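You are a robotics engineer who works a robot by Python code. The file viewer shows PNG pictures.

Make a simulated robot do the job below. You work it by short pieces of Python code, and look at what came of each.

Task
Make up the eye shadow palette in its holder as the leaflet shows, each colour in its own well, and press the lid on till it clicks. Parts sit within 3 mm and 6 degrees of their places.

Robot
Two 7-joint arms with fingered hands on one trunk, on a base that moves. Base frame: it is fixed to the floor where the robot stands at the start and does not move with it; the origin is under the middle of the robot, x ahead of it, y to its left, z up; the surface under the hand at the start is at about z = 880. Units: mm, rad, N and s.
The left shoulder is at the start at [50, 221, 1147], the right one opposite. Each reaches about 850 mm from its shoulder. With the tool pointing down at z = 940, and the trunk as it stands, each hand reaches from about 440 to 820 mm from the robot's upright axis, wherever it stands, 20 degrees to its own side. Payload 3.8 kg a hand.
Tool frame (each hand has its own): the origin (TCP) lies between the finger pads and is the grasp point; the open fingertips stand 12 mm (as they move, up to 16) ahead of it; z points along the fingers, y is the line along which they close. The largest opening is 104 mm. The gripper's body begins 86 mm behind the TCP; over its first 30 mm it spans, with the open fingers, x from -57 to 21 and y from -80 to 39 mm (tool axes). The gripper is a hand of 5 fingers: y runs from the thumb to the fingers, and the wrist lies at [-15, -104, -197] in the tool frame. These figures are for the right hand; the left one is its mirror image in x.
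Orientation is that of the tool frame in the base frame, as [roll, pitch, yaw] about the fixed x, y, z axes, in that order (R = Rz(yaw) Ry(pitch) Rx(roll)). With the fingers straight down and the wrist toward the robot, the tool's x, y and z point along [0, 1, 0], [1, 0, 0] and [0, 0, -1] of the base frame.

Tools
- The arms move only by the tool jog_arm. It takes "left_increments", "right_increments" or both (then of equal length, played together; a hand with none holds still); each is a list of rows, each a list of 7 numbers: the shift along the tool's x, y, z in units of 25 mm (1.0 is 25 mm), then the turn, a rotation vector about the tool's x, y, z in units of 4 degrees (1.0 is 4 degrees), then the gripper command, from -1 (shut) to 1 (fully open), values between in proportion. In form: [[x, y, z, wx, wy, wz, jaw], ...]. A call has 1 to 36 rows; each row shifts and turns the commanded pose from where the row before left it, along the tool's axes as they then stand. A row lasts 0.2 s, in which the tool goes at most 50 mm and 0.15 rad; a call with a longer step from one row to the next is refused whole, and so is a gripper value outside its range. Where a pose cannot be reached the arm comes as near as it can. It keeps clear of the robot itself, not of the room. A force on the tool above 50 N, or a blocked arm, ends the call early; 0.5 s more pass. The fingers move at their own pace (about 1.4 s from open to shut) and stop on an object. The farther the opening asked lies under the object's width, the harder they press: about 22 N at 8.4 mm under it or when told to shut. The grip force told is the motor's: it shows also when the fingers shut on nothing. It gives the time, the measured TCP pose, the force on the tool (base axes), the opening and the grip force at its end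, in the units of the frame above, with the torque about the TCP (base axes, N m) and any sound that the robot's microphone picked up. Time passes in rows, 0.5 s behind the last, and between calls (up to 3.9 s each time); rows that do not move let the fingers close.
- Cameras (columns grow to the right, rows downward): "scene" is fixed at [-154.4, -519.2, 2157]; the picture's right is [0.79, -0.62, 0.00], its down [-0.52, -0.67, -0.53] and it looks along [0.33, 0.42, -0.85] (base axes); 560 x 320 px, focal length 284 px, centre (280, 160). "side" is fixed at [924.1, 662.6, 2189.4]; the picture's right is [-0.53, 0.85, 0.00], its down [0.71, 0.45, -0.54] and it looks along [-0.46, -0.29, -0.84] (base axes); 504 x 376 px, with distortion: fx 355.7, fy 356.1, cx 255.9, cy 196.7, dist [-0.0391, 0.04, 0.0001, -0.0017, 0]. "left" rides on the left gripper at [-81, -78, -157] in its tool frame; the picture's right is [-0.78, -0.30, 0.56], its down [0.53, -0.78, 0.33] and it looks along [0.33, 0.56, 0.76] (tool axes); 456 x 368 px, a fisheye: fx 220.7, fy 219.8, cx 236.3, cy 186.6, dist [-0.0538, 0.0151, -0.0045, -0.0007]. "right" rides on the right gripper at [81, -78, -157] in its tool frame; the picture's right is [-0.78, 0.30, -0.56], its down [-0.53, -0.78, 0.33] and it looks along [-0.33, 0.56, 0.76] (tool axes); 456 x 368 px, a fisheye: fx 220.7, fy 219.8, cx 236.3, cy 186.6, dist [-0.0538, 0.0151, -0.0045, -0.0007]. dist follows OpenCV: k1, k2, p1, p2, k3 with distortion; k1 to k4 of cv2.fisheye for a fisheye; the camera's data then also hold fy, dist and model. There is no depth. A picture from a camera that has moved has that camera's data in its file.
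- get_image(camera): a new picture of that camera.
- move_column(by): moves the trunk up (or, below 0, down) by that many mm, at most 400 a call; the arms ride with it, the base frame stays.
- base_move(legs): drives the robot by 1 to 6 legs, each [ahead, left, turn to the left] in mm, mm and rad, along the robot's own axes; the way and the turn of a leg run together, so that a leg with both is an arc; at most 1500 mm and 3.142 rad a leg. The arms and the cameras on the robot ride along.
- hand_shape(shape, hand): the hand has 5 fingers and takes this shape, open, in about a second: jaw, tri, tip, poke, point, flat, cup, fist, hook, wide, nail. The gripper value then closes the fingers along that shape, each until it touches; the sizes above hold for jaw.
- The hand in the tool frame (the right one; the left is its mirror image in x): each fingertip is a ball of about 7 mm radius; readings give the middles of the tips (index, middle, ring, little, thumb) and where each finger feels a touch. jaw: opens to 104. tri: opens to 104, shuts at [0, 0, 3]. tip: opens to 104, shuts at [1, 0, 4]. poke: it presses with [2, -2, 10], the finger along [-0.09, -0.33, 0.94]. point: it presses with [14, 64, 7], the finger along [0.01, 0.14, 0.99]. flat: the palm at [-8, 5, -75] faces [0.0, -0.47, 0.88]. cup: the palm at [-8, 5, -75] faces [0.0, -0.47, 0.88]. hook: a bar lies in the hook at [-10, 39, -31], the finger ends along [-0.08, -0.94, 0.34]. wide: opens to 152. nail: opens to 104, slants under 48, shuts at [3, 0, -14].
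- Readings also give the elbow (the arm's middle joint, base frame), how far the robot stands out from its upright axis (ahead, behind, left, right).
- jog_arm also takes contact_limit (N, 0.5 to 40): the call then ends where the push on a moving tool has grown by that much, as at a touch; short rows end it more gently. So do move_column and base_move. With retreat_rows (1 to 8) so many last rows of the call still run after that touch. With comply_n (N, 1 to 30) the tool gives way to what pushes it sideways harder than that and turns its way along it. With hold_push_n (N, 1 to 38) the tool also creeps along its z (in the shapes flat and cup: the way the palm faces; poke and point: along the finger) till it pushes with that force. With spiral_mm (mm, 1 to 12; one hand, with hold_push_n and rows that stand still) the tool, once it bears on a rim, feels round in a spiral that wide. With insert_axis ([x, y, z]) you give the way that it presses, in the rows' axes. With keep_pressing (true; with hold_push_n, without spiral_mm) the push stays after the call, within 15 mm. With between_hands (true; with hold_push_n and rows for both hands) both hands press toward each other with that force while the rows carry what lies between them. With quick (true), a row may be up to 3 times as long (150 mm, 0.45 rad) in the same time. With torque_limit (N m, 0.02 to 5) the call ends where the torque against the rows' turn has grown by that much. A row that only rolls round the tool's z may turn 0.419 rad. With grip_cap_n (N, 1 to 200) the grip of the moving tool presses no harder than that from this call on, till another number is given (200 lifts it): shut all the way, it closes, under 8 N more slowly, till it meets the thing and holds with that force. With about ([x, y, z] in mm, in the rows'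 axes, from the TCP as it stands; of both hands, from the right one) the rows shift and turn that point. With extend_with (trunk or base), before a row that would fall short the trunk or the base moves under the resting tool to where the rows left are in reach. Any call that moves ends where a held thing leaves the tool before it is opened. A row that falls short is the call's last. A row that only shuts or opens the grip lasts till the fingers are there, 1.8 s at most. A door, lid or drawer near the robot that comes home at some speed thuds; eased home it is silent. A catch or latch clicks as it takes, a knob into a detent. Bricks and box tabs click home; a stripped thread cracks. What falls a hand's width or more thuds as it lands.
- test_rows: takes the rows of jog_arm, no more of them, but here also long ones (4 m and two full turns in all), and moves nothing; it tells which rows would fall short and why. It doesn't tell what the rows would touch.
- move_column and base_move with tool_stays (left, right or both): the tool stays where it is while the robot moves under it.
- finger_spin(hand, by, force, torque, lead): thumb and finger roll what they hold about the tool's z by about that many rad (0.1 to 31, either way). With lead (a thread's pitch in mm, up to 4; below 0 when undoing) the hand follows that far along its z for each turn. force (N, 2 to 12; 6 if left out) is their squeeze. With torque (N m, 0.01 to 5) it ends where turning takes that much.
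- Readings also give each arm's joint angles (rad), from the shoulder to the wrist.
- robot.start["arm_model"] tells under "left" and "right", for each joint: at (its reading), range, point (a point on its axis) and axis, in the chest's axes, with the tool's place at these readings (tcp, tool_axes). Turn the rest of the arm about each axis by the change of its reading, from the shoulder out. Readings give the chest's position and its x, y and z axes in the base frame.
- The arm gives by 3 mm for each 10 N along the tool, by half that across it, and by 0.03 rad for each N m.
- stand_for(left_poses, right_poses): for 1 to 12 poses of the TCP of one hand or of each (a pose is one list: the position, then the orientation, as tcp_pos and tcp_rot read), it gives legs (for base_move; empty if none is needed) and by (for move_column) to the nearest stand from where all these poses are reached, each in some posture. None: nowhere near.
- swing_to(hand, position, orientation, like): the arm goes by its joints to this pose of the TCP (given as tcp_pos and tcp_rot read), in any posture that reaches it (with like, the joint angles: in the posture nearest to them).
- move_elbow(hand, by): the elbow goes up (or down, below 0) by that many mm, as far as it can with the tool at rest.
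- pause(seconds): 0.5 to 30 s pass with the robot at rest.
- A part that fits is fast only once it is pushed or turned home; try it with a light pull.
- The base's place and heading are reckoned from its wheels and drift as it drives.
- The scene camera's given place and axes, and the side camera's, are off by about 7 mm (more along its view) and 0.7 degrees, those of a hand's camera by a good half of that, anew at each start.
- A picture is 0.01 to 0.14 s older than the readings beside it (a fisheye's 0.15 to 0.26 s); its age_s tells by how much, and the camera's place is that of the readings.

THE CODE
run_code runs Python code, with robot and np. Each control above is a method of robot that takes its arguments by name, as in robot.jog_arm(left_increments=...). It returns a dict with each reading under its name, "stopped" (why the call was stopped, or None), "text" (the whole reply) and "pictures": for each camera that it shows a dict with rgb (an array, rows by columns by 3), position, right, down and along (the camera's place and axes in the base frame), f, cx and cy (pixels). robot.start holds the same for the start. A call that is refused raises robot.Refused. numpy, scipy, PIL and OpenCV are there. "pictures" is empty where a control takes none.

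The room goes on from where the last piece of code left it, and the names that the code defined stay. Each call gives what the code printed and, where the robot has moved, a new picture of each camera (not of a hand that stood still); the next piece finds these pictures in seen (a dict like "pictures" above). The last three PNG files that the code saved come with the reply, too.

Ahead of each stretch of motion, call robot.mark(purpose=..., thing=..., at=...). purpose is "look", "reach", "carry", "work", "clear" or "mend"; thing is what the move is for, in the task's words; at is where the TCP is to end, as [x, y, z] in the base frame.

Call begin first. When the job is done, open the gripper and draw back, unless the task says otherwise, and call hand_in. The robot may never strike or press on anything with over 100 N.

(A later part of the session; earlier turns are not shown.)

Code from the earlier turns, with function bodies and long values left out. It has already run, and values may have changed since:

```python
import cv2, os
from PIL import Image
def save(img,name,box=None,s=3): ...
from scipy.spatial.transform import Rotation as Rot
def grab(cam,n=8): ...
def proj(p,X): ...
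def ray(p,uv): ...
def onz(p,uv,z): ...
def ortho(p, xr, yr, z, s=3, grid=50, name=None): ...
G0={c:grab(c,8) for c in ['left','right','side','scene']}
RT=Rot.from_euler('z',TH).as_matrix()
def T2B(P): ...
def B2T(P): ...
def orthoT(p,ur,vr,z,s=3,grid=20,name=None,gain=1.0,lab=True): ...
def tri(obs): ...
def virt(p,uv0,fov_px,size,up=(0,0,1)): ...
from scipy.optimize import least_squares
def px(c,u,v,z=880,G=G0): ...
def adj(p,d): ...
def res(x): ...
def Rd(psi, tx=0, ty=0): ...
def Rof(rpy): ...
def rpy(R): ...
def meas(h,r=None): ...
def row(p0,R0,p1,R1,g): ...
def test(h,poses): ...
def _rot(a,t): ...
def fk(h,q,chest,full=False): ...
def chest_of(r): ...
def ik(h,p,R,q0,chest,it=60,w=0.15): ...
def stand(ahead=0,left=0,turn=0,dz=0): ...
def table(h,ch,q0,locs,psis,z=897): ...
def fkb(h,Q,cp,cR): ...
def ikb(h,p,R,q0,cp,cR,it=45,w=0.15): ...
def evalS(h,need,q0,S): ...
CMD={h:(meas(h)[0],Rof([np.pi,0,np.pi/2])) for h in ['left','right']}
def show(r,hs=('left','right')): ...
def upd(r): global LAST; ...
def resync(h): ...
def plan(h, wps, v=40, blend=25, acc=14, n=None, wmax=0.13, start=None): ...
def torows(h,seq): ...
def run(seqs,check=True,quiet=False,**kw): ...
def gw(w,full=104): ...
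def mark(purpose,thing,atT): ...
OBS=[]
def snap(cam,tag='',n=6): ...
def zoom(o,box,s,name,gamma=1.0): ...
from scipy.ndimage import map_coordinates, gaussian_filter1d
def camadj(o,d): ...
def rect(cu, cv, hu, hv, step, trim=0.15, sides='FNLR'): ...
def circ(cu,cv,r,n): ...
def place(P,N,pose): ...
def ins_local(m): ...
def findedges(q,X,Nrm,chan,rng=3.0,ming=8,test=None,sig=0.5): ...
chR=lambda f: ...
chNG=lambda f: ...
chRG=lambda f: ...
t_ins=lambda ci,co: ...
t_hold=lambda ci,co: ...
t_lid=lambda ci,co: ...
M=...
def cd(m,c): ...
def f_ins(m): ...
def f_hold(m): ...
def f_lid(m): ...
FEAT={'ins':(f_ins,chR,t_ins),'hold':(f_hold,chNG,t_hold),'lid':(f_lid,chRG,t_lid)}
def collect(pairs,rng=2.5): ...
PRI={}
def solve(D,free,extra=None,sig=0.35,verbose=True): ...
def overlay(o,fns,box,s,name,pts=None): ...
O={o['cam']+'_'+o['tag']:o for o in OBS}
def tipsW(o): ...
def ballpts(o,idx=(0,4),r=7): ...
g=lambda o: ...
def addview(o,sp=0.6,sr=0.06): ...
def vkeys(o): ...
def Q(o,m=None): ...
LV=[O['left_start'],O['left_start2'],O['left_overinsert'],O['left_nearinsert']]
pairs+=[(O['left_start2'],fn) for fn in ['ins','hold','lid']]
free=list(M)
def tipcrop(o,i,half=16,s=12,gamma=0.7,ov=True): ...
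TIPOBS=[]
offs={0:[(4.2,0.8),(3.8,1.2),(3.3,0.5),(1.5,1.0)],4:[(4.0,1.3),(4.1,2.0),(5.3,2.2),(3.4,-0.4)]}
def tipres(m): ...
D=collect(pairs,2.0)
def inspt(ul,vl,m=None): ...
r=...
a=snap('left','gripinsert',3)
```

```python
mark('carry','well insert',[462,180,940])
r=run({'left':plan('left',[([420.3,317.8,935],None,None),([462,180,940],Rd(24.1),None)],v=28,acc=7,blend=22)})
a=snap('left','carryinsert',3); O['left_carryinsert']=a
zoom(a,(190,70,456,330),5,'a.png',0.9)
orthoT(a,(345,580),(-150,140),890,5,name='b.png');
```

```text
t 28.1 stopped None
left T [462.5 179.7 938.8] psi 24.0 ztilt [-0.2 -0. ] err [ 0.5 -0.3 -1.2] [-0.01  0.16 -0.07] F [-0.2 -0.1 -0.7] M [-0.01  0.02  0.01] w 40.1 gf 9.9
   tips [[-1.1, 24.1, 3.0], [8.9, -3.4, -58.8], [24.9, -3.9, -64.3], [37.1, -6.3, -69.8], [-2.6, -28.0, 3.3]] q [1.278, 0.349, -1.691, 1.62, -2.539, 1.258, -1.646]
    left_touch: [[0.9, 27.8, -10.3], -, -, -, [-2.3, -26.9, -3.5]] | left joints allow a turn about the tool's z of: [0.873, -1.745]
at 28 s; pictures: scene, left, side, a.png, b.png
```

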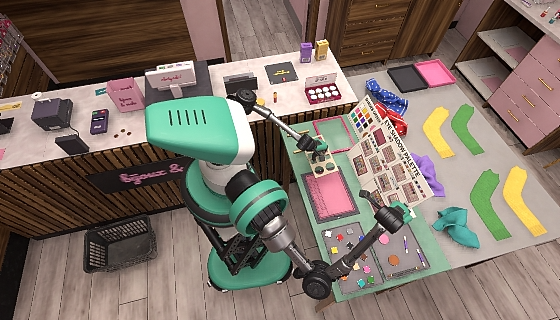

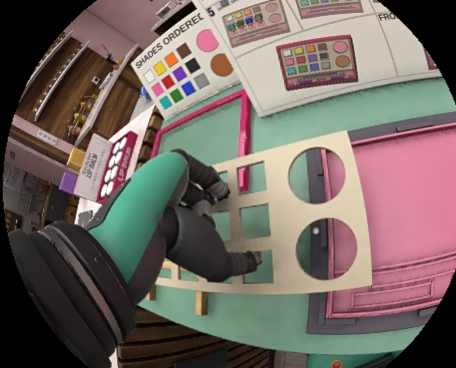

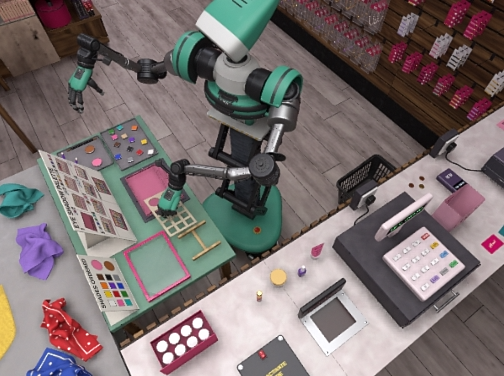

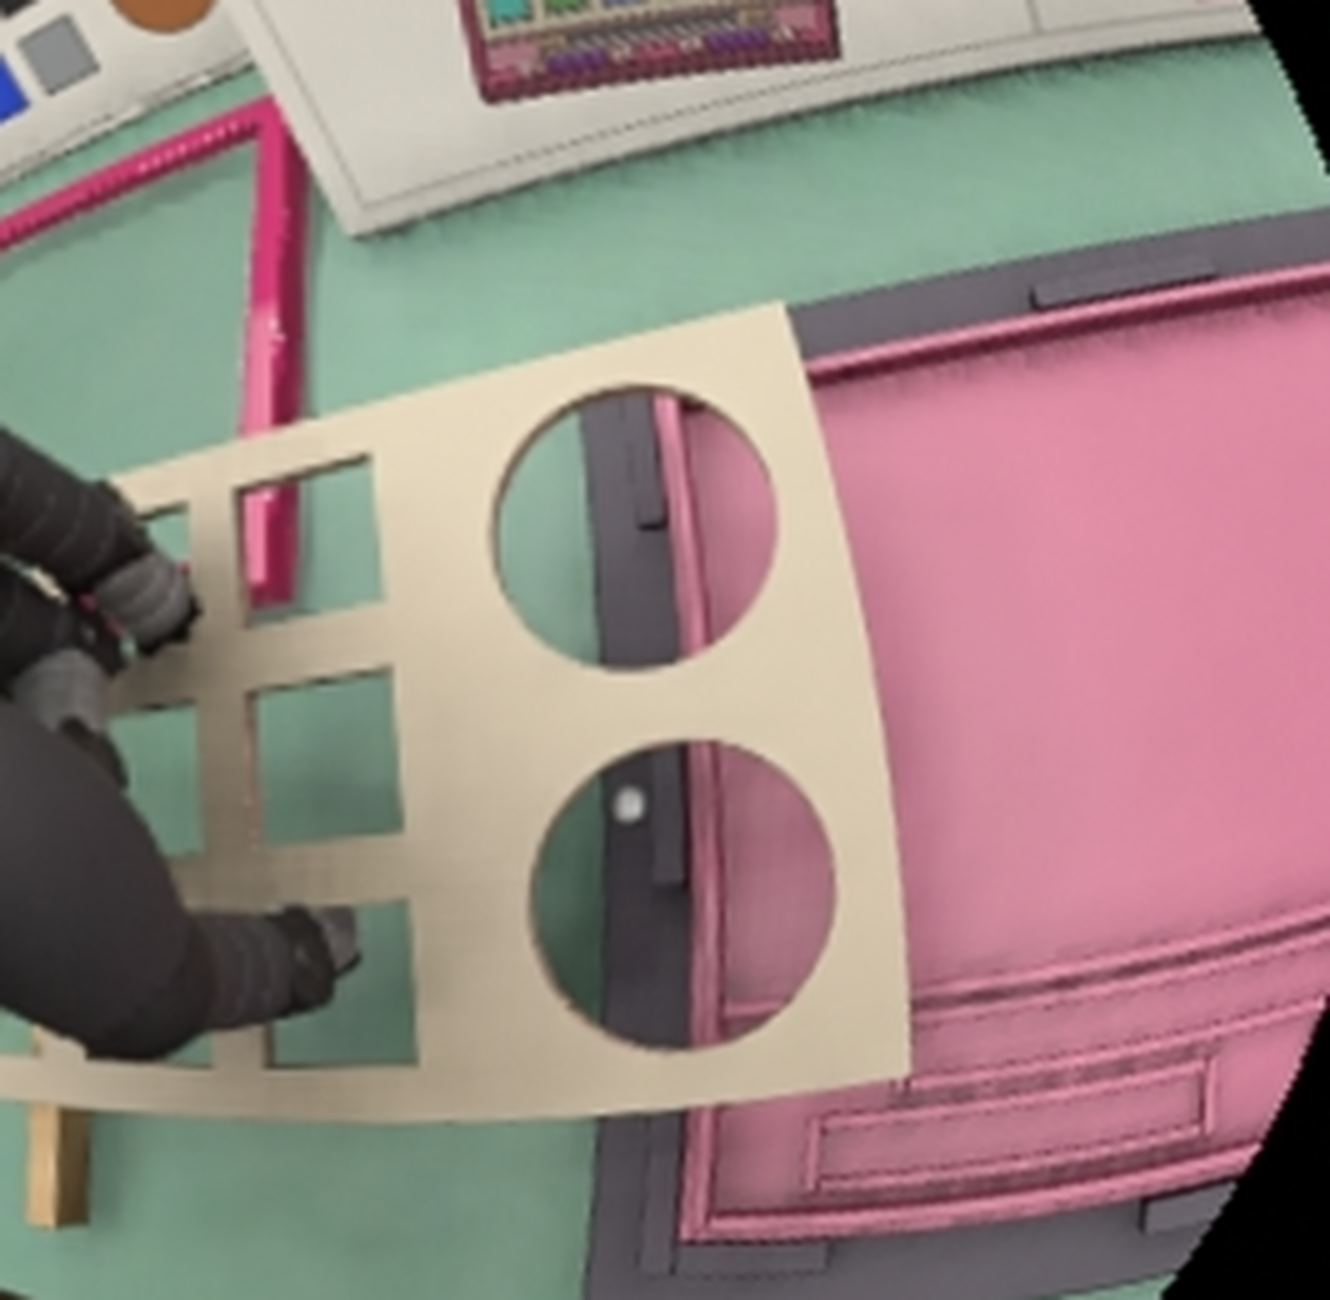

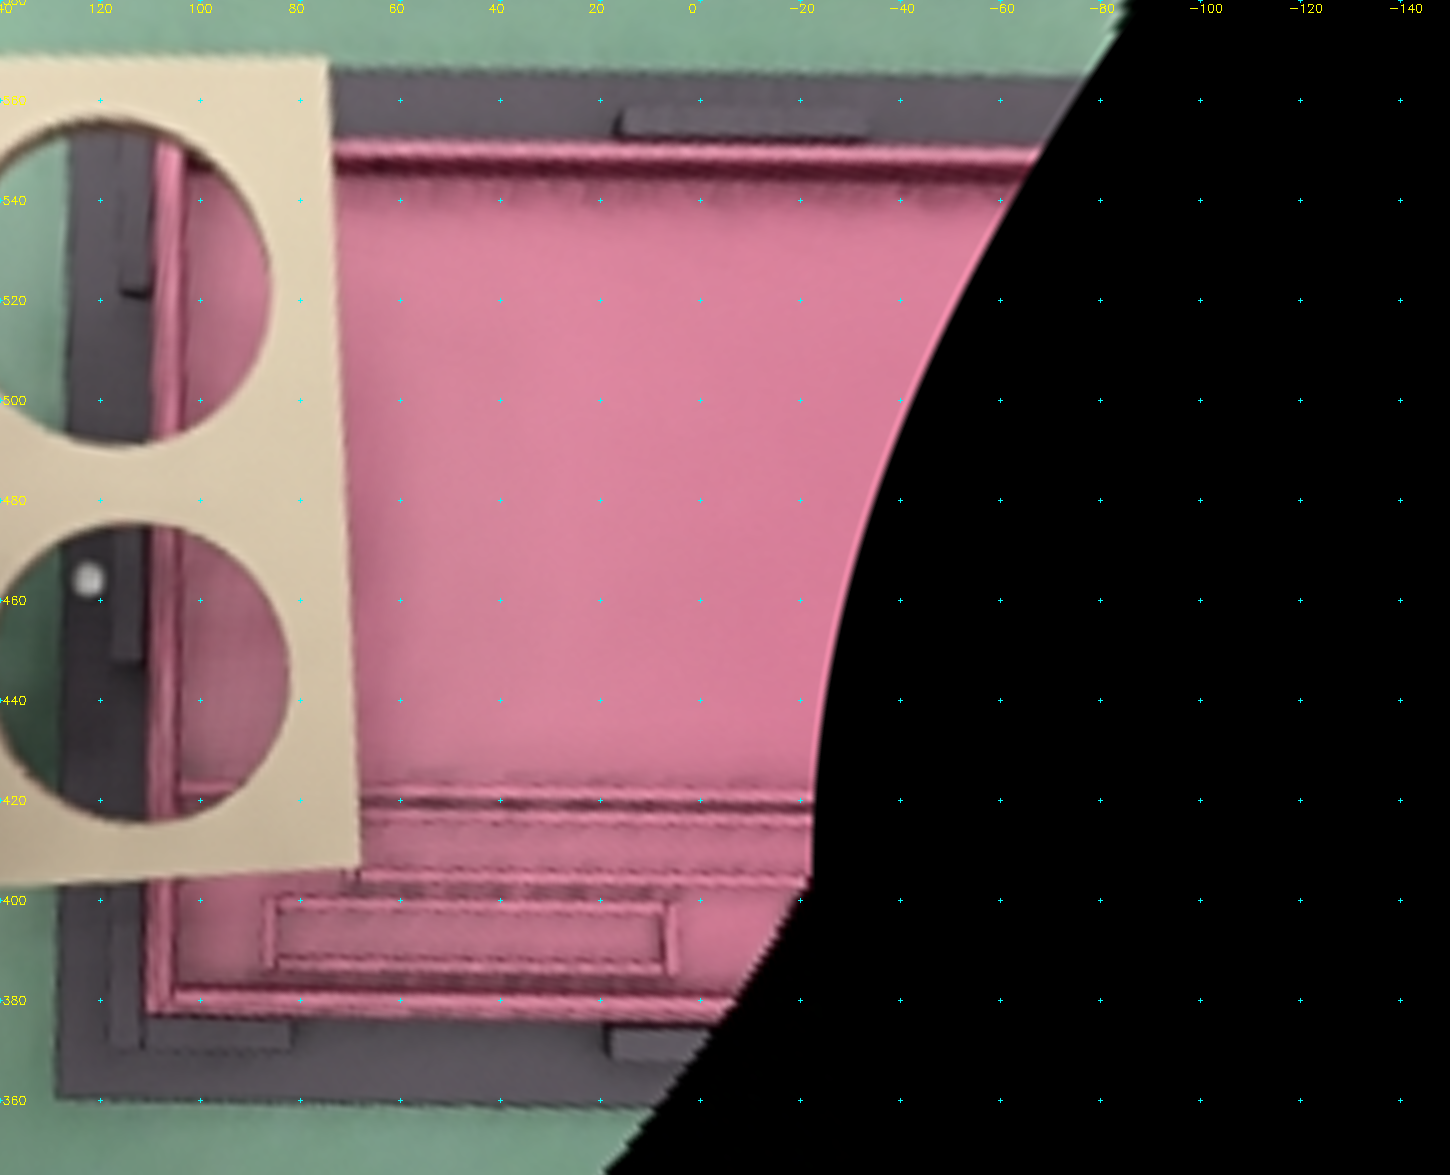

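```python
t_ins2=lambda ci,co:(ci[:,0]>120)&(ci[:,0]>ci[:,2]+12)&(ci[:,0]-ci[:,1]<35)&(np.abs(co[:,0]-co[:,1])>8)
def insness(f): # high on the beige plate
    return np.minimum(f[...,0],f[...,1])
def fitins(o,pose0,dof=6,rngs=(6,4,2.5,1.8),verbose=True,testf=t_ins2):
    pose=np.array(pose0,float); P,N=ins_local(M); q=Q(o)
    for rng in rngs:
        X,Nn=place(P,N,pose); E,n,ok=findedges(q,X,Nn,insness,rng,ming=6,test=testf)
        def res(x):
            pp=pose.copy(); pp[:dof]=x
            return np.sum((proj(q,place(P,N,pp)[0][ok])-E[ok])*n[ok],1)
        s=least_squares(res,pose[:dof],loss='soft_l1',f_scale=0.4); pose[:dof]=s.x
    if verbose: print('insert',np.round(pose,2),'n',ok.sum(),'mad %.2f'%(1.48*np.median(np.abs(s.fun))))
    return pose
def pose2H(pose):
    R=RT@Rot.from_euler('z',pose[3],degrees=True).as_matrix()@Rot.from_euler('xy',pose[4:6],degrees=True).as_matrix()
    return T2B(pose[:3]),R
g=[o for o in OBS if o['tag']=='gripinsert'][0]
pg=fitins(g,[M['iu'],M['iv'],M['iz'],M['iyaw'],0,0])
# coarse start from picked corners
cor=np.array([[M['iW']/2,-M['iL']/2],[-M['iW']/2,-M['iL']/2],[M['rU'],M['rV']],[-M['rU'],M['rV']],[M['pitch']+M['well']/2,M['c4']-M['well']/2],[-M['pitch']-M['well']/2,M['c4']-M['well']/2],[-M['pitch']-M['well']/2,M['c4']+M['well']/2],[M['pitch']+M['well']/2,M['c4']+M['well']/2]])
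uvs=np.array([[783,302],[908,1073],[635,528],[683,895],[372,455],[418,1065],[262,1067],[236,490]])/5+[190,70]-0.4
s=least_squares(lambda x:(proj(Q(a),place(cor,cor,x)[0])-uvs).ravel(),[462,184,945,0,0,0]); print(s.x)
pc=fitins(a,s.x,rngs=(2.5,1.8))
for o,pp in [(g,pg),(a,pc)]:
    p,R=o['tcp']; t,S=pose2H(pp); print(R.T@(t-p),R.T@S[:,2])
overlay(a,[],(190,110,400,320),6,'a.png',place(*ins_local(M),pc)[0]);
```

```text
insert [420.18 321.65 894.28   1.73  -0.16  -0.31] n 116 mad 0.20
[463.83 185.17 947.76   2.83   6.    -5.69]
insert [463.97 185.33 947.34   2.75   4.9   -6.19] n 136 mad 0.33
[4.56 2.33 0.13] [ 0.01 -0.   -1.  ]
[ 4.56  3.66 -8.54] [-0.04 -0.13 -0.99]
at 28 s; pictures: a.png
```

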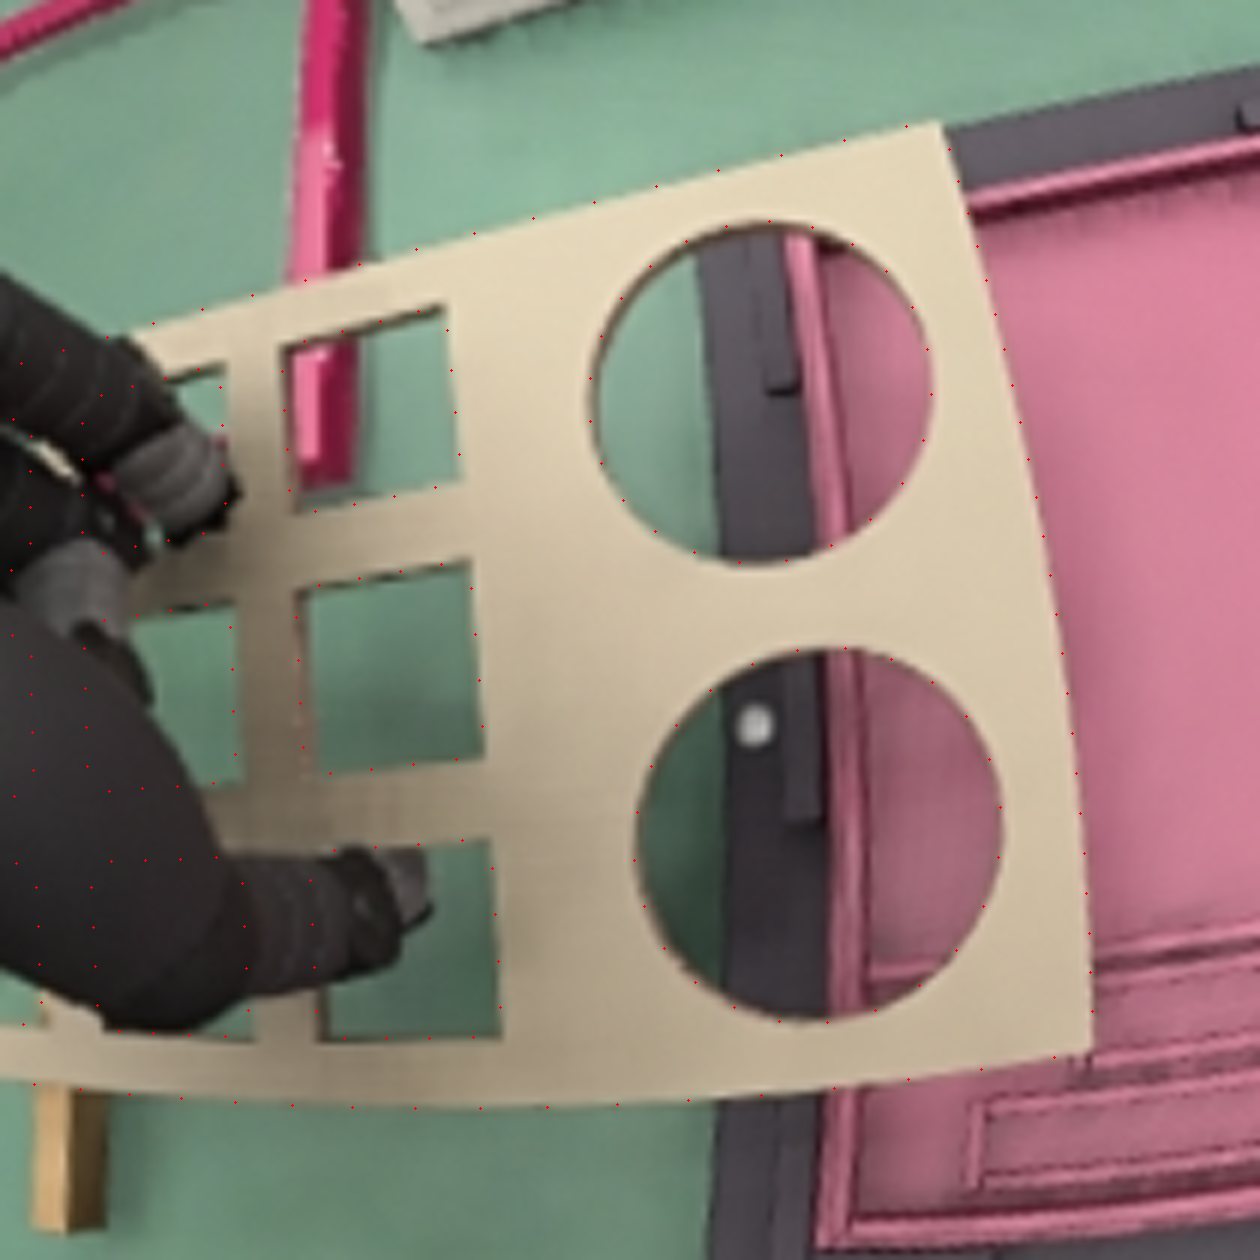

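```python
def findridges(q,X,Nrm,chan,rng=2.0,minc=3,test=None,sig=0.4):
    uv=proj(q,X); T=np.cross(Nrm,[0,0,1.]); t=proj(q,X+T*0.5)-proj(q,X-T*0.5); t/=np.linalg.norm(t,axis=1,keepdims=True)
    n=np.c_[t[:,1],-t[:,0]]; sgn=np.sign(np.sum(n*(proj(q,X+Nrm*0.5)-uv),1)); n*=sgn[:,None]
    s=np.arange(-rng-3,rng+3.01,0.2); img=chan(q['f32']); prof=0
    for dt in (-2,-1,0,1,2):
        S=uv[:,None]+s[None,:,None]*n[:,None]+dt*t[:,None]
        prof=prof+map_coordinates(img,[S[...,1],S[...,0]],order=3,mode='nearest')/5
    g=gaussian_filter1d(prof,sig/0.2,axis=1)-gaussian_filter1d(prof,1.3/0.2,axis=1)
    g2=g.copy(); g2[:,np.abs(s)>rng]=-1e9; k=g2.argmax(1); i=np.arange(len(k))
    a,b,c=g[i,k-1],g[i,k],g[i,k+1]; off=s[k]+0.2*np.clip(0.5*(a-c)/(a-2*b+c-1e-9),-1,1)
    ok=(b>minc)&(b>=a)&(b>=c); E=uv+off[:,None]*n
    H,W=img.shape; ok&=(E[:,0]>4)&(E[:,0]<W-5)&(E[:,1]>4)&(E[:,1]<H-5)
    if q.get('model')=='fisheye': ok&=np.hypot(E[:,0]-q['cx'],E[:,1]-q['cy'])<226
    ci=np.stack([map_coordinates(q['f32'][...,c_],[E[:,1],E[:,0]],order=1,mode='nearest') for c_ in range(3)],1)
    if test is not None: ok&=test(ci)
    return E,n,ok
a=O['left_carryinsert']; addview(a)
im=[orthoT(Q(o),(365,560),(40,135),890,6,grid=10) for o in [O['left_overinsert'],a]]
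im.append(orthoT(Q(O['left_start']),(365,560),(50,125),890,6,grid=10))
Image.fromarray(np.hstack(im)).save('a.png')
orthoT(Q(a),(365,435),(-40,125),884,9,grid=10,name='b.png')
orthoT(Q(O['left_start']),(365,560),(-135,125),884,5.5,grid=10,name='c.png');
```

```text
at 28 s; pictures: a.png, b.png, c.png
```

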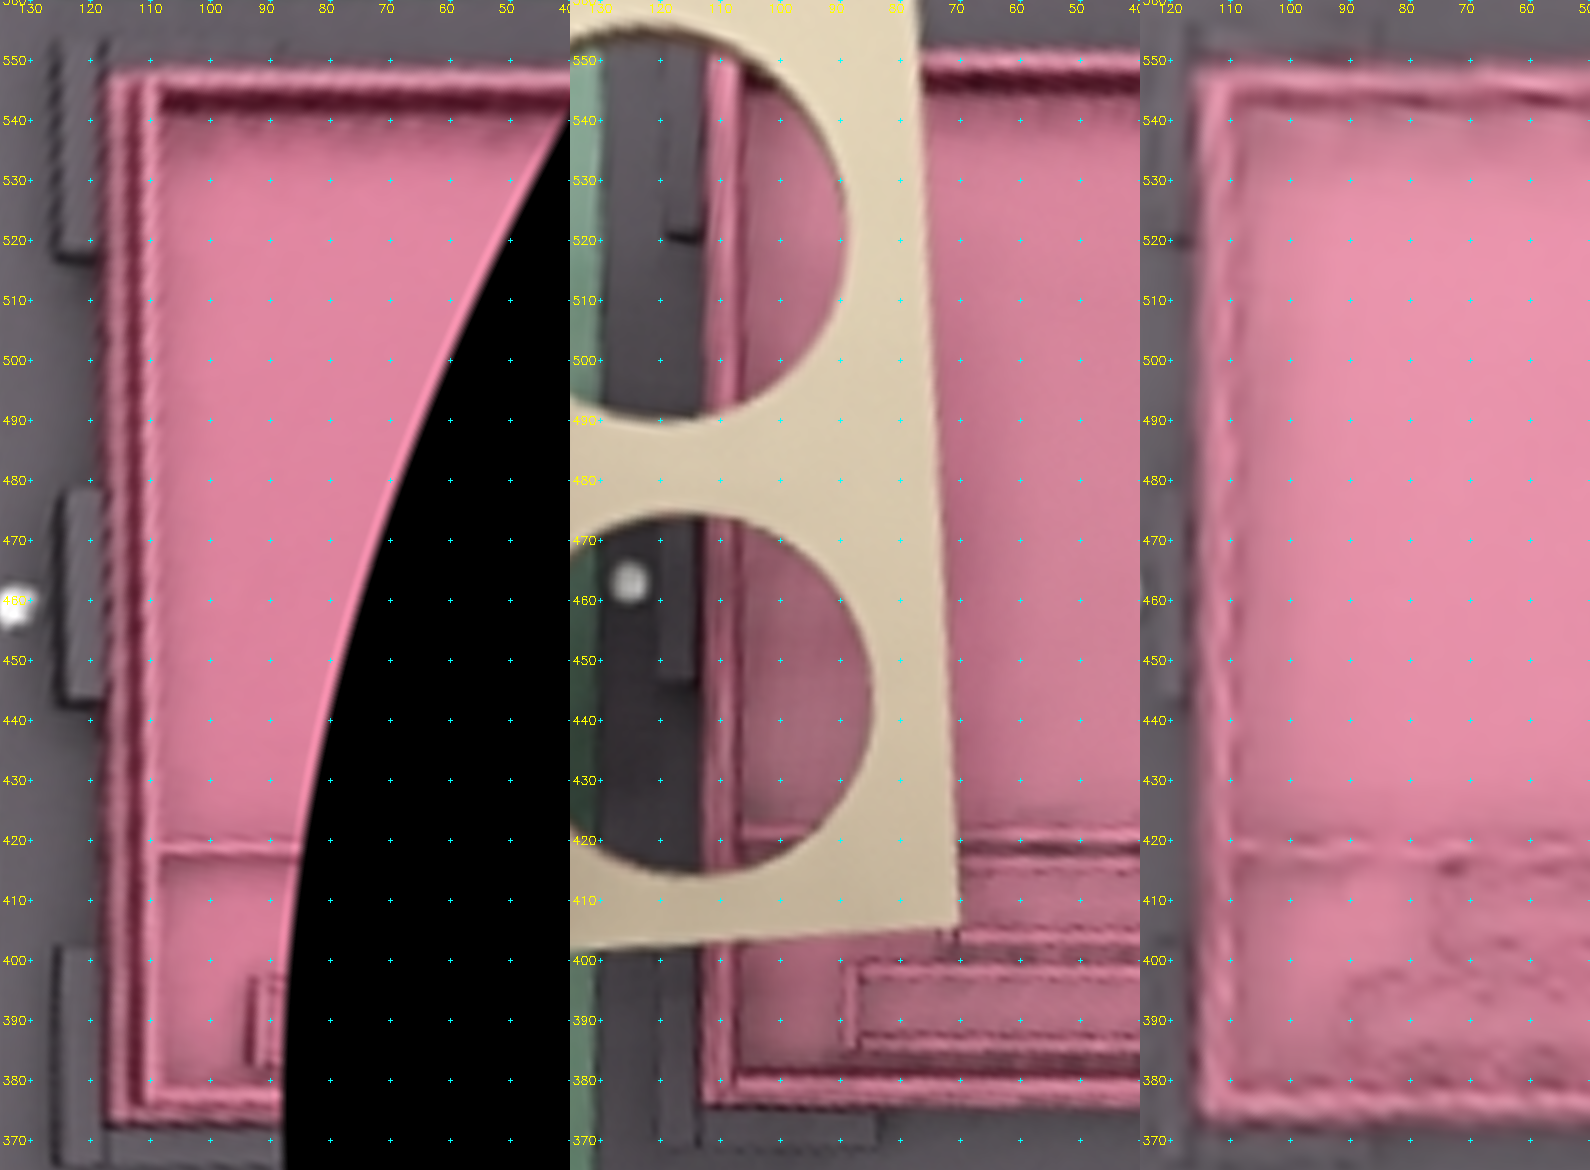

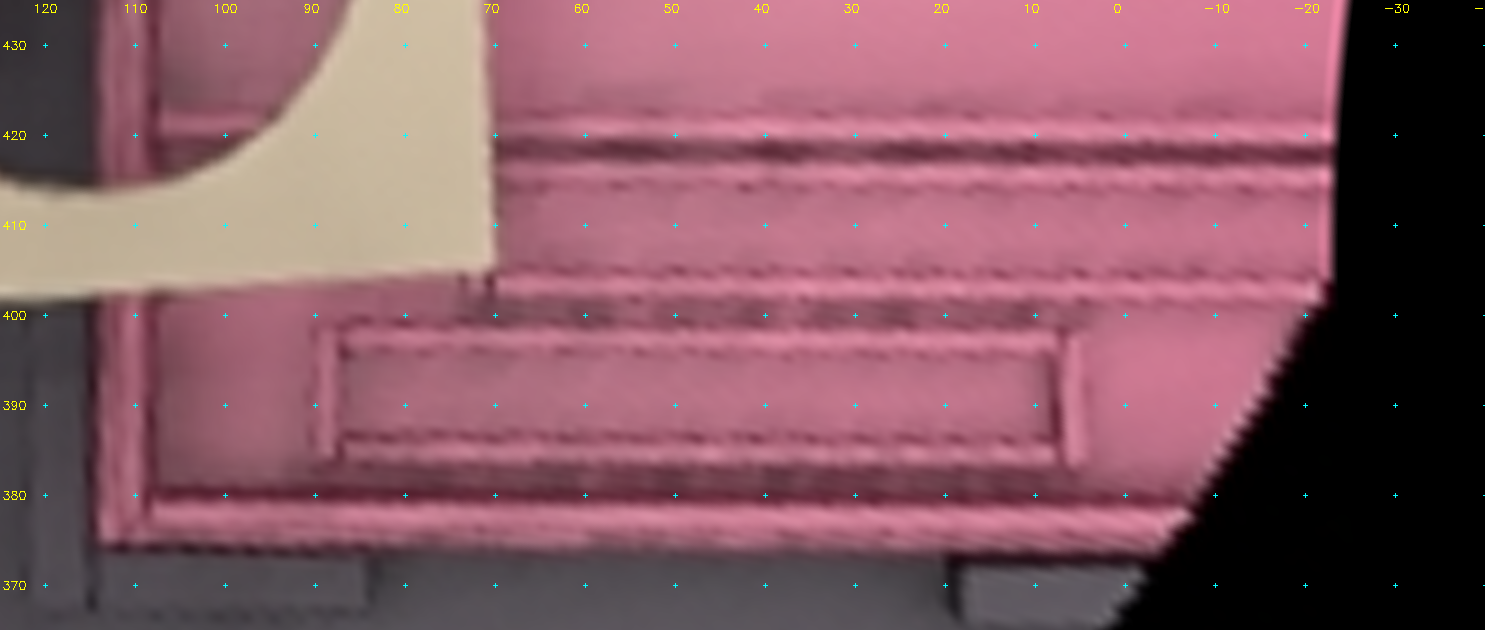

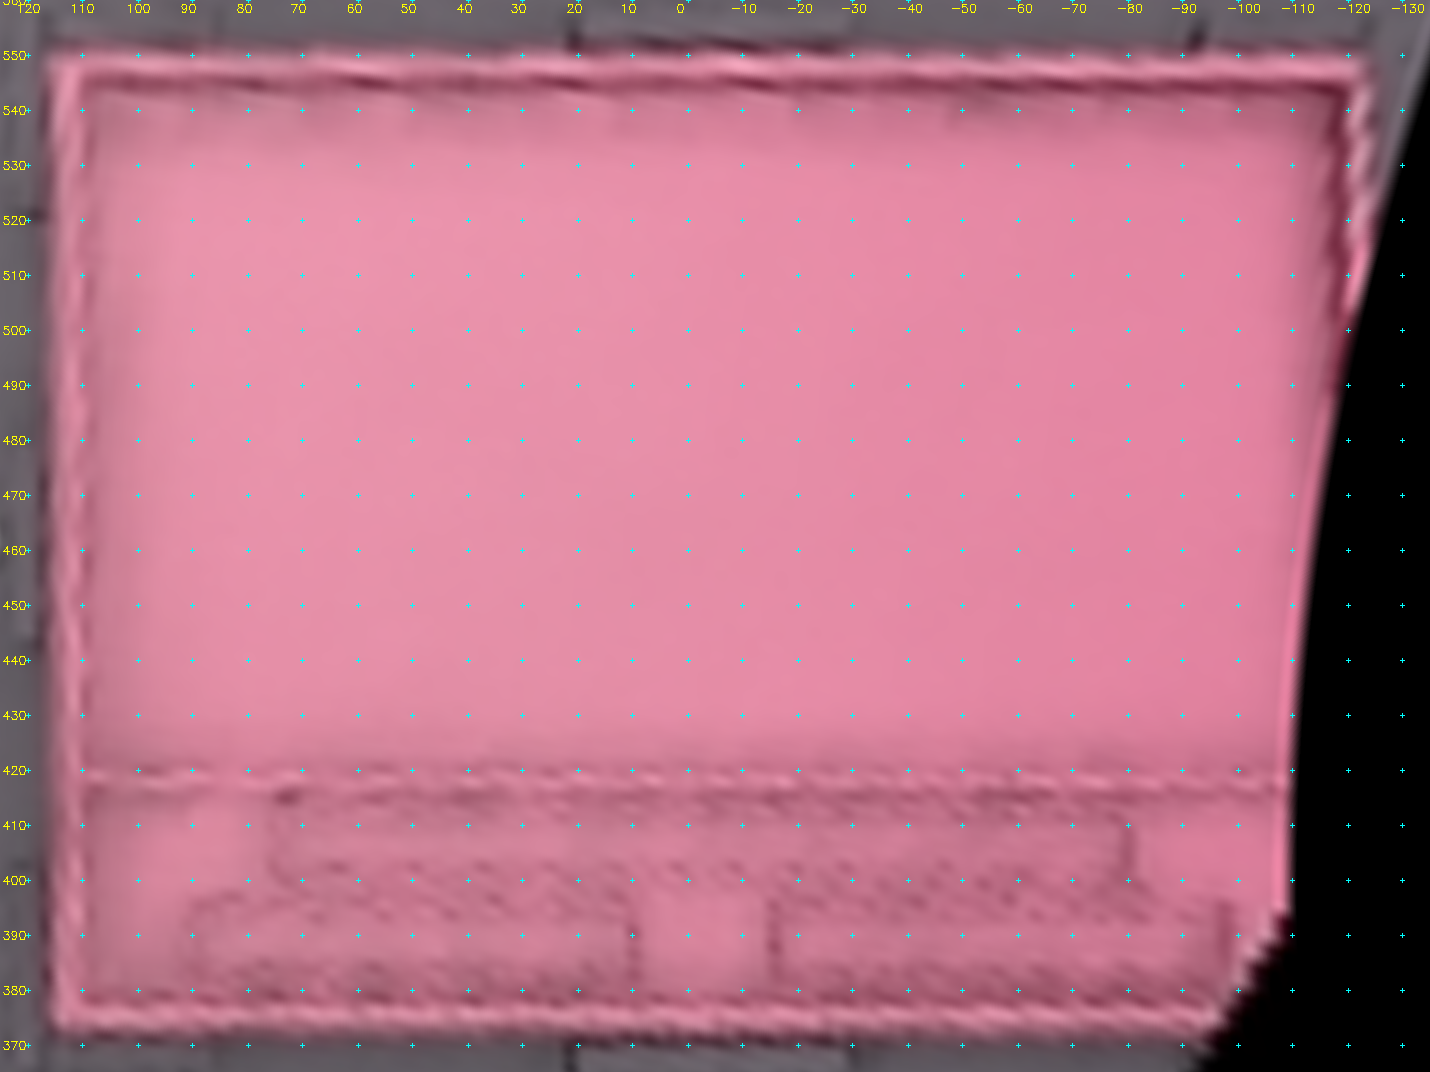

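```python
r=upd(robot.pause(seconds=0.5)); show(r,['left'])
b=snap('left','carryinsert2',3); O['left_carryinsert2']=b
print(B2T(b['position']-a['position']),b['along']-a['along'])
g_=lambda o:cv2.cvtColor(o['rgb'],cv2.COLOR_RGB2GRAY).astype(np.float32)
def shift(a,b,box):
    x0,y0,x1,y1=box; w=np.eye(2,3,dtype=np.float32)
    cv2.findTransformECC(g_(a)[y0:y1,x0:x1],g_(b)[y0:y1,x0:x1],w,cv2.MOTION_TRANSLATION); return w[:,2]
print('base',shift(a,b,(378,260,440,330)),'leaflet',shift(a,b,(265,30,365,95)),'insert',shift(a,b,(245,190,295,290)))
pc2=fitins(b,pc,rngs=(3,1.8))
```

```text
t 28.6 stopped None
left T [462.4 179.8 939. ] psi 24.0 ztilt [-0.2 -0. ] err [ 0.4 -0.2 -1. ] [-0.01  0.16 -0.07] F [-0.1 -1.  -0.6] M [-0.04 -0.01  0.  ] w 39.6 gf 9.9
   tips [[-1.2, 23.1, 2.7], [8.9, -3.4, -58.8], [24.9, -3.9, -64.3], [37.1, -6.3, -69.8], [-1.0, -30.4, 3.2]] q [1.278, 0.351, -1.691, 1.621, -2.539, 1.258, -1.646]
    left_mean force: [0.07, -0.04, -0.47] | left_touch: [[0.2, 26.5, -9.5], -, -, -, [-0.8, -26.5, -3.1]] | right_mean force: [0.05, 0.12, -0.06]
[-0.21  0.23  0.1 ] [ 0. -0.  0.]
base [-0.66  0.51] leaflet [-3.23  1.43] insert [ 0.03 -0.08]
insert [463.9  185.45 946.9    2.87   4.13  -6.52] n 143 mad 0.30
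at 29 s; pictures: scene, side
```

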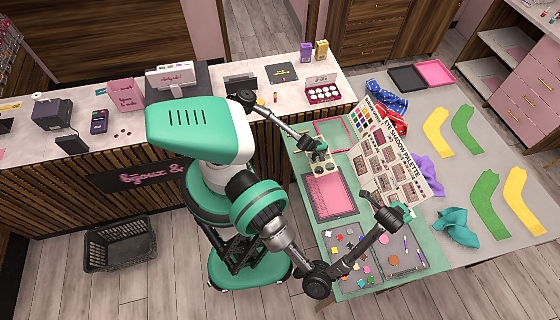

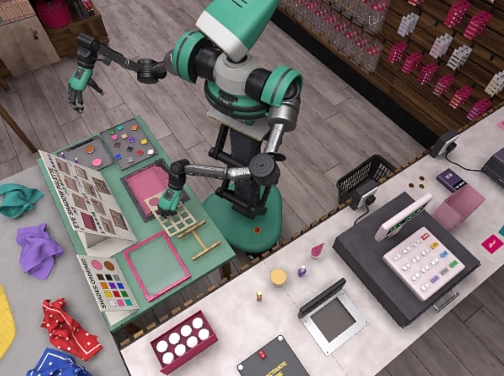

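```python
O['left_gripinsert']=g
addview(g); addview(b)
for o in [O['left_overinsert'],O['left_nearinsert']]:
    for k in range(6): PRI['v%d_%d'%(o['id'],k)]=(0,3 if k<3 else 0.3)
M.update(bu=462,bv=-3.5,bz=890,byaw=-0.15,bW=171,bL=228,dU=-43,dz=885)
def f_lip(m): return place(*rect(0,0,m['bW']/2,m['bL']/2,30),[m['bu'],m['bv'],m['bz'],m['byaw']])
def f_div(m):
    P=np.c_[np.full(40,m['dU']),np.linspace(-108,108,40)]; return place(P,np.tile([1.,0],(40,1)),[m['bu'],m['bv'],m['dz'],m['byaw']])
t_pink=lambda c:(c[:,0]>170)&(c[:,0]-c[:,1]>55)
FEAT['lip']=(f_lip,lambda f:f[...,0]*0.5+f[...,1]*0.5,t_pink); FEAT['div']=(f_div,FEAT['lip'][1],t_pink)
RIDGE={'lip','div'}
def collect(pairs,rng=2.5):
    D=[]
    for o,fn in pairs:
        f,ch,ts=FEAT[fn]; X,N=f(M); q=Q(o)
        if fn in RIDGE: E,n,ok=findridges(q,X,N,ch,min(rng,2.2),test=ts)
        else: E,n,ok=findedges(q,X,N,ch,rng,test=ts)
        if fn=='lid': ok&=np.sum((q['position']-X)*N,1)<0
        if fn=='hold': ok&=np.sum((q['position']-X)*N,1)<0.25*(q['position'][2]-880)
        D.append((o,fn,E,n,ok))
    return D
pairs=[(o,fn) for o in [O['left_start'],O['left_start2'],O['left_overinsert'],O['left_nearinsert'],O['right_start'],O['side_s3'],G0['scene']] for fn in ['ins','hold','lid']]
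pairs+=[(o,fn) for o in [g,b] for fn in ['hold','lid']]
free=[k for k in M if k not in('bu','bv','bz','byaw','bW','bL','dU','dz') and not k.startswith('v%d_'%a['id'])]
for it in range(2):
    D=collect(pairs,3.5-it); solve(D,free,extra=tipres,verbose=False)
pairs+=[(o,fn) for o in [O['left_start'],O['left_overinsert'],O['left_nearinsert'],g,b] for fn in ['lip','div']]
free+=['bu','bv','bz','byaw','bW','bL','dU','dz']
def ex(m): return np.r_[tipres(m),(m['bv']-m['hv'])/0.3,(m['byaw']-m['hyaw'])/0.1]
for it in range(3):
    D=collect(pairs,2.0); solve(D,free,extra=ex,verbose=it==2)
overlay(b,['lip','div','hold'],(290,100,456,345),5,'a.png');
overlay(g,['lip','div','hold'],(385,55,456,275),6,'b.png');
```

```text
iu=420.29(0.65) iv=320.63(1.00) iz=895.24(1.39) iyaw=1.87(0.14) iW=122.12(0.33) iL=223.55(0.63) pitch=37.65(0.12) c4=-22.60(0.26) well=26.73(0.19) rU=29.06(0.12) rV=-78.36(0.29) rD=46.62(0.19) hu=461.74(0.78) hv=-2.53(0.84) hz=881.91(1.42) hyaw=-0.17(0.13) hW=217.07(0.46) hL=277.09(0.81) lu=609.93(0.76) lv=332.80(1.07) lz=891.55(1.39) lyaw=-0.14(0.14) lWi=154.00(0.50) lLi=215.69(0.81) left0=-1.51(0.47) left1=1.51(0.62) left2=-0.64(1.25) left3=-0.03(0.10) left4=-0.40(0.08) left5=-0.26(0.11) right0=-0.03(1.63) right1=-2.40(1.51) right2=1.55(1.52) right3=-0.47(0.13) right4=-0.05(0.15) right5=-0.17(0.13) side0=2.71(3.64) side1=4.96(3.78) side2=-8.49(3.17) side3=-0.10(0.15) side4=0.02(0.14) side5=0.39(0.17) scene0=3.65(3.71) scene1=-2.73(3.82) scene2=-0.32(3.21) scene3=0.27(0.14) scene4=0.27(0.14) scene5=0.32(0.15) v0_0=0.62(0.43) v0_1=0.03(0.45) v0_2=0.33(0.44) v0_3=0.01(0.05) v0_4=-0.02(0.05) v0_5=-0.02(0.04) v2_0=0.34(0.43) v2_1=-0.01(0.45) v2_2=0.44(0.44) v2_3=-0.01(0.05) v2_4=-0.00(0.05) v2_5=-0.03(0.04) v6_0=-0.29(0.64) v6_1=-0.76(0.86) v6_2=-1.20(0.52) v6_3=0.32(0.13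) v6_4=-0.00(0.12) v6_5=-0.07(0.08) v8_0=-1.82(0.57) v8_1=-1.04(0.79) v8_2=-0.32(0.49) v8_3=0.10(0.14) v8_4=-0.11(0.10) v8_5=-0.08(0.08) v10_0=-0.61(0.42) v10_1=-0.18(0.46) v10_2=0.03(0.48) v10_3=0.01(0.06) v10_4=-0.02(0.05) v10_5=-0.00(0.05) v12_0=0.02(0.40) v12_1=0.43(0.40) v12_2=-0.91(0.39) v12_3=-0.03(0.05) v12_4=0.04(0.05) v12_5=0.04(0.05) bu=462.06(0.77) bv=-2.53(0.89) bz=894.41(1.37) byaw=-0.09(0.13) bW=167.74(0.40) bL=227.92(0.97) dU=-42.82(0.14) dz=893.45(2.23)
left start ins 175 mean -0.02 mad 0.19; left start hold 79 mean 0.02 mad 0.13; left start lid 47 mean 0.04 mad 0.16; left start2 ins 174 mean -0.04 mad 0.21; left start2 hold 80 mean -0.04 mad 0.16; left start2 lid 47 mean 0.01 mad 0.16; left overinsert ins 197 mean 0.07 mad 0.23; left overinsert hold 14 mean 0.04 mad 0.08; left overinsert lid 45 mean -0.01 mad 0.08; left nearinsert ins 128 mean 0.04 mad 0.19; left nearinsert hold 7 mean -0.02 mad 0.14; left nearinsert lid 44 mean 0.01 mad 0.07; right start ins 45 mean -0.29 mad 0.16; right start hold 118 mean 0.03 mad 0.09; right start lid 37 mean -0.06 mad 0.04; side s3 ins 186 mean -0.01 mad 0.13; side s3 hold 80 mean 0.03 mad 0.09; side s3 lid 23 mean 0.00 mad 0.04; scene start ins 189 mean -0.03 mad 0.13; scene start hold 86 mean 0.06 mad 0.10; scene start lid 41 mean -0.11 mad 0.04; left gripinsert hold 4 mean 0.00 mad 0.13; left gripinsert lid 43 mean 0.01 mad 0.08; left carryinsert2 hold 42 mean -0.03 mad 0.12; left carryinsert2 lid 17 mean -0.00 mad 0.12; left start lip 84 mean -0.27 mad 0.18; left start div 36 mean -0.05 mad 0.06; left overinsert lip 40 mean 0.08 mad 0.03; left overinsert div 3 mean -0.04 mad 0.02; left nearinsert lip 20 mean 0.01 mad 0.03; left gripinsert lip 11 mean -0.02 mad 0.03; left carryinsert2 lip 44 mean 0.06 mad 0.07;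 left carryinsert2 div 15 mean 0.06 mad 0.06;
at 29 s; pictures: a.png, b.png
```

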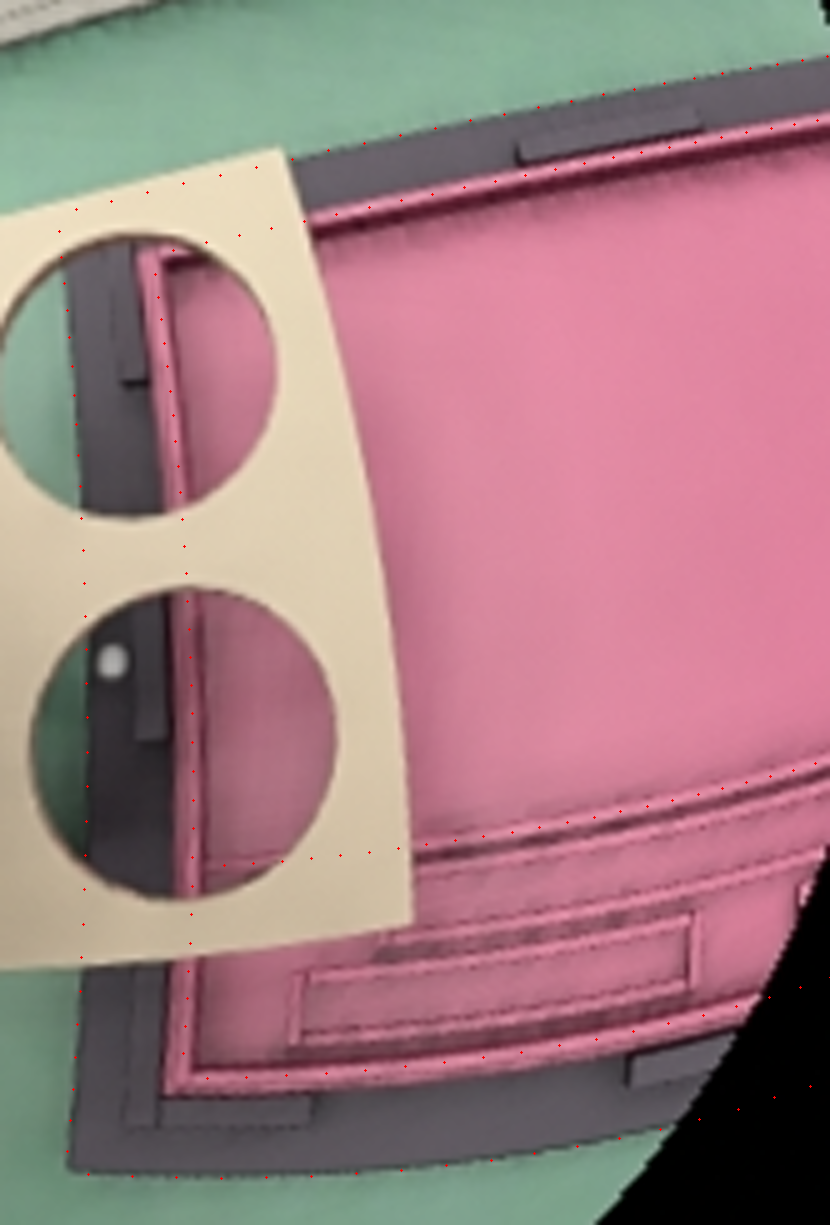

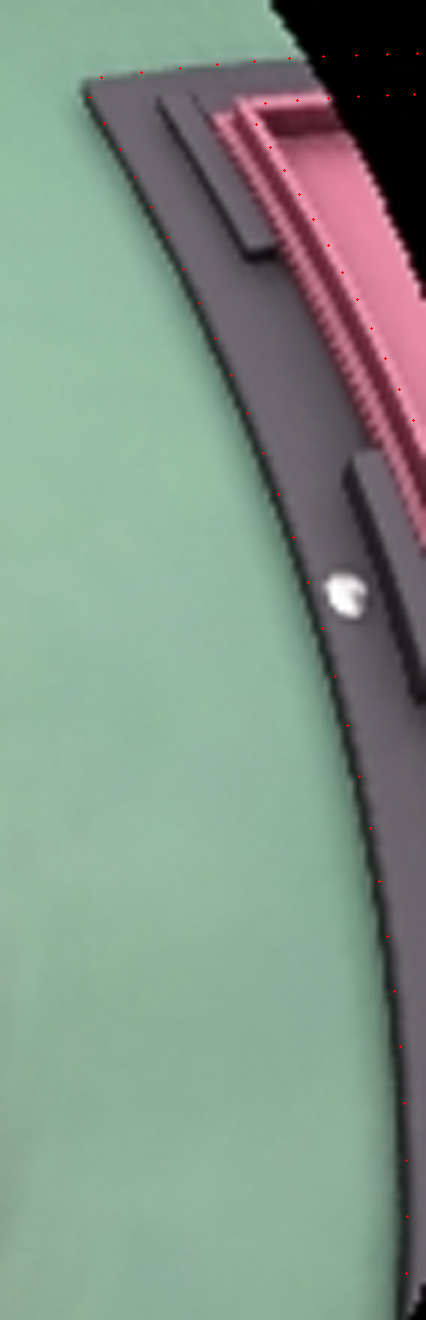

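```python
def settle(seq,n=2): return list(seq)+[seq[-1]]*n
pc2=fitins(b,pc2,rngs=(2.5,1.8))
tc=B2T(b['tcp'][0]); d=pc2[:3]-tc; dpsi=-0.1-(pc2[3]+0.25)
d=Rot.from_euler('z',dpsi,degrees=True).apply(d); psiI=24.05+dpsi
tgt=np.array([482.6+2-d[0],-2.5+2-d[1],913]); print(d,psiI,tgt)
mark('carry','well insert',tgt)
r=run({'left':settle(plan('left',[([tgt[0]-2,tgt[1]+20,936],Rd(psiI),None),(tgt,None,None)],v=30,acc=7,blend=18))})
a=snap('left','insabove',3); O['left_insabove']=a; addview(a)
p,R=a['tcp']; t,S=pose2H(pc2); p0,R0=b['tcp']; t=p+R@R0.T@(t-p0); S=R@R0.T@S
def H2pose(t,S):
    e=Rot.from_matrix(RT.T@S).as_euler('xyz',degrees=True); return np.r_[B2T(t),e[2],e[0],e[1]]
pi=fitins(a,H2pose(t,S),rngs=(4,3,1.8))
overlay(a,['lip','div','hold'],(150,90,420,368),5,'a.png',place(*ins_local(M),pi)[0]);
```

```text
insert [462.87 184.43 948.11   2.82   4.16  -6.53] n 142 mad 0.31
[0.71 4.63 9.11] 20.877766479743443 [483.89  -5.13 913.  ]
t 31.3 stopped None
left T [486.3  -6.4 912.8] psi 21.0 ztilt [-0.1 -0. ] err [ 2.4 -1.3 -0.2] [-0.03  0.09  0.11] F [ 0.4  1.  -0.1] M [0.03 0.   0.  ] w 39.6 gf 10.1
   tips [[-1.2, 23.1, 2.7], [8.9, -3.4, -58.8], [24.9, -3.9, -64.3], [37.1, -6.3, -69.8], [-1.0, -30.4, 3.2]] q [1.134, -0.208, -1.676, 1.161, -2.639, 1.314, -1.62]
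    left_mean force: [0.36, -0.86, -0.57] | left_touch: [[-0.1, 27.0, -10.0], -, -, -, [-0.9, -27.7, -3.4]] | right_mean force: [0.12, -0.14, 0.45] | left joints allow a turn about the tool's z of: [1.047, -0.349]
insert [487.02  -1.65 919.61  -0.8    4.4   -6.7 ] n 169 mad 0.33
at 31 s; pictures: scene, left, side, a.png
```

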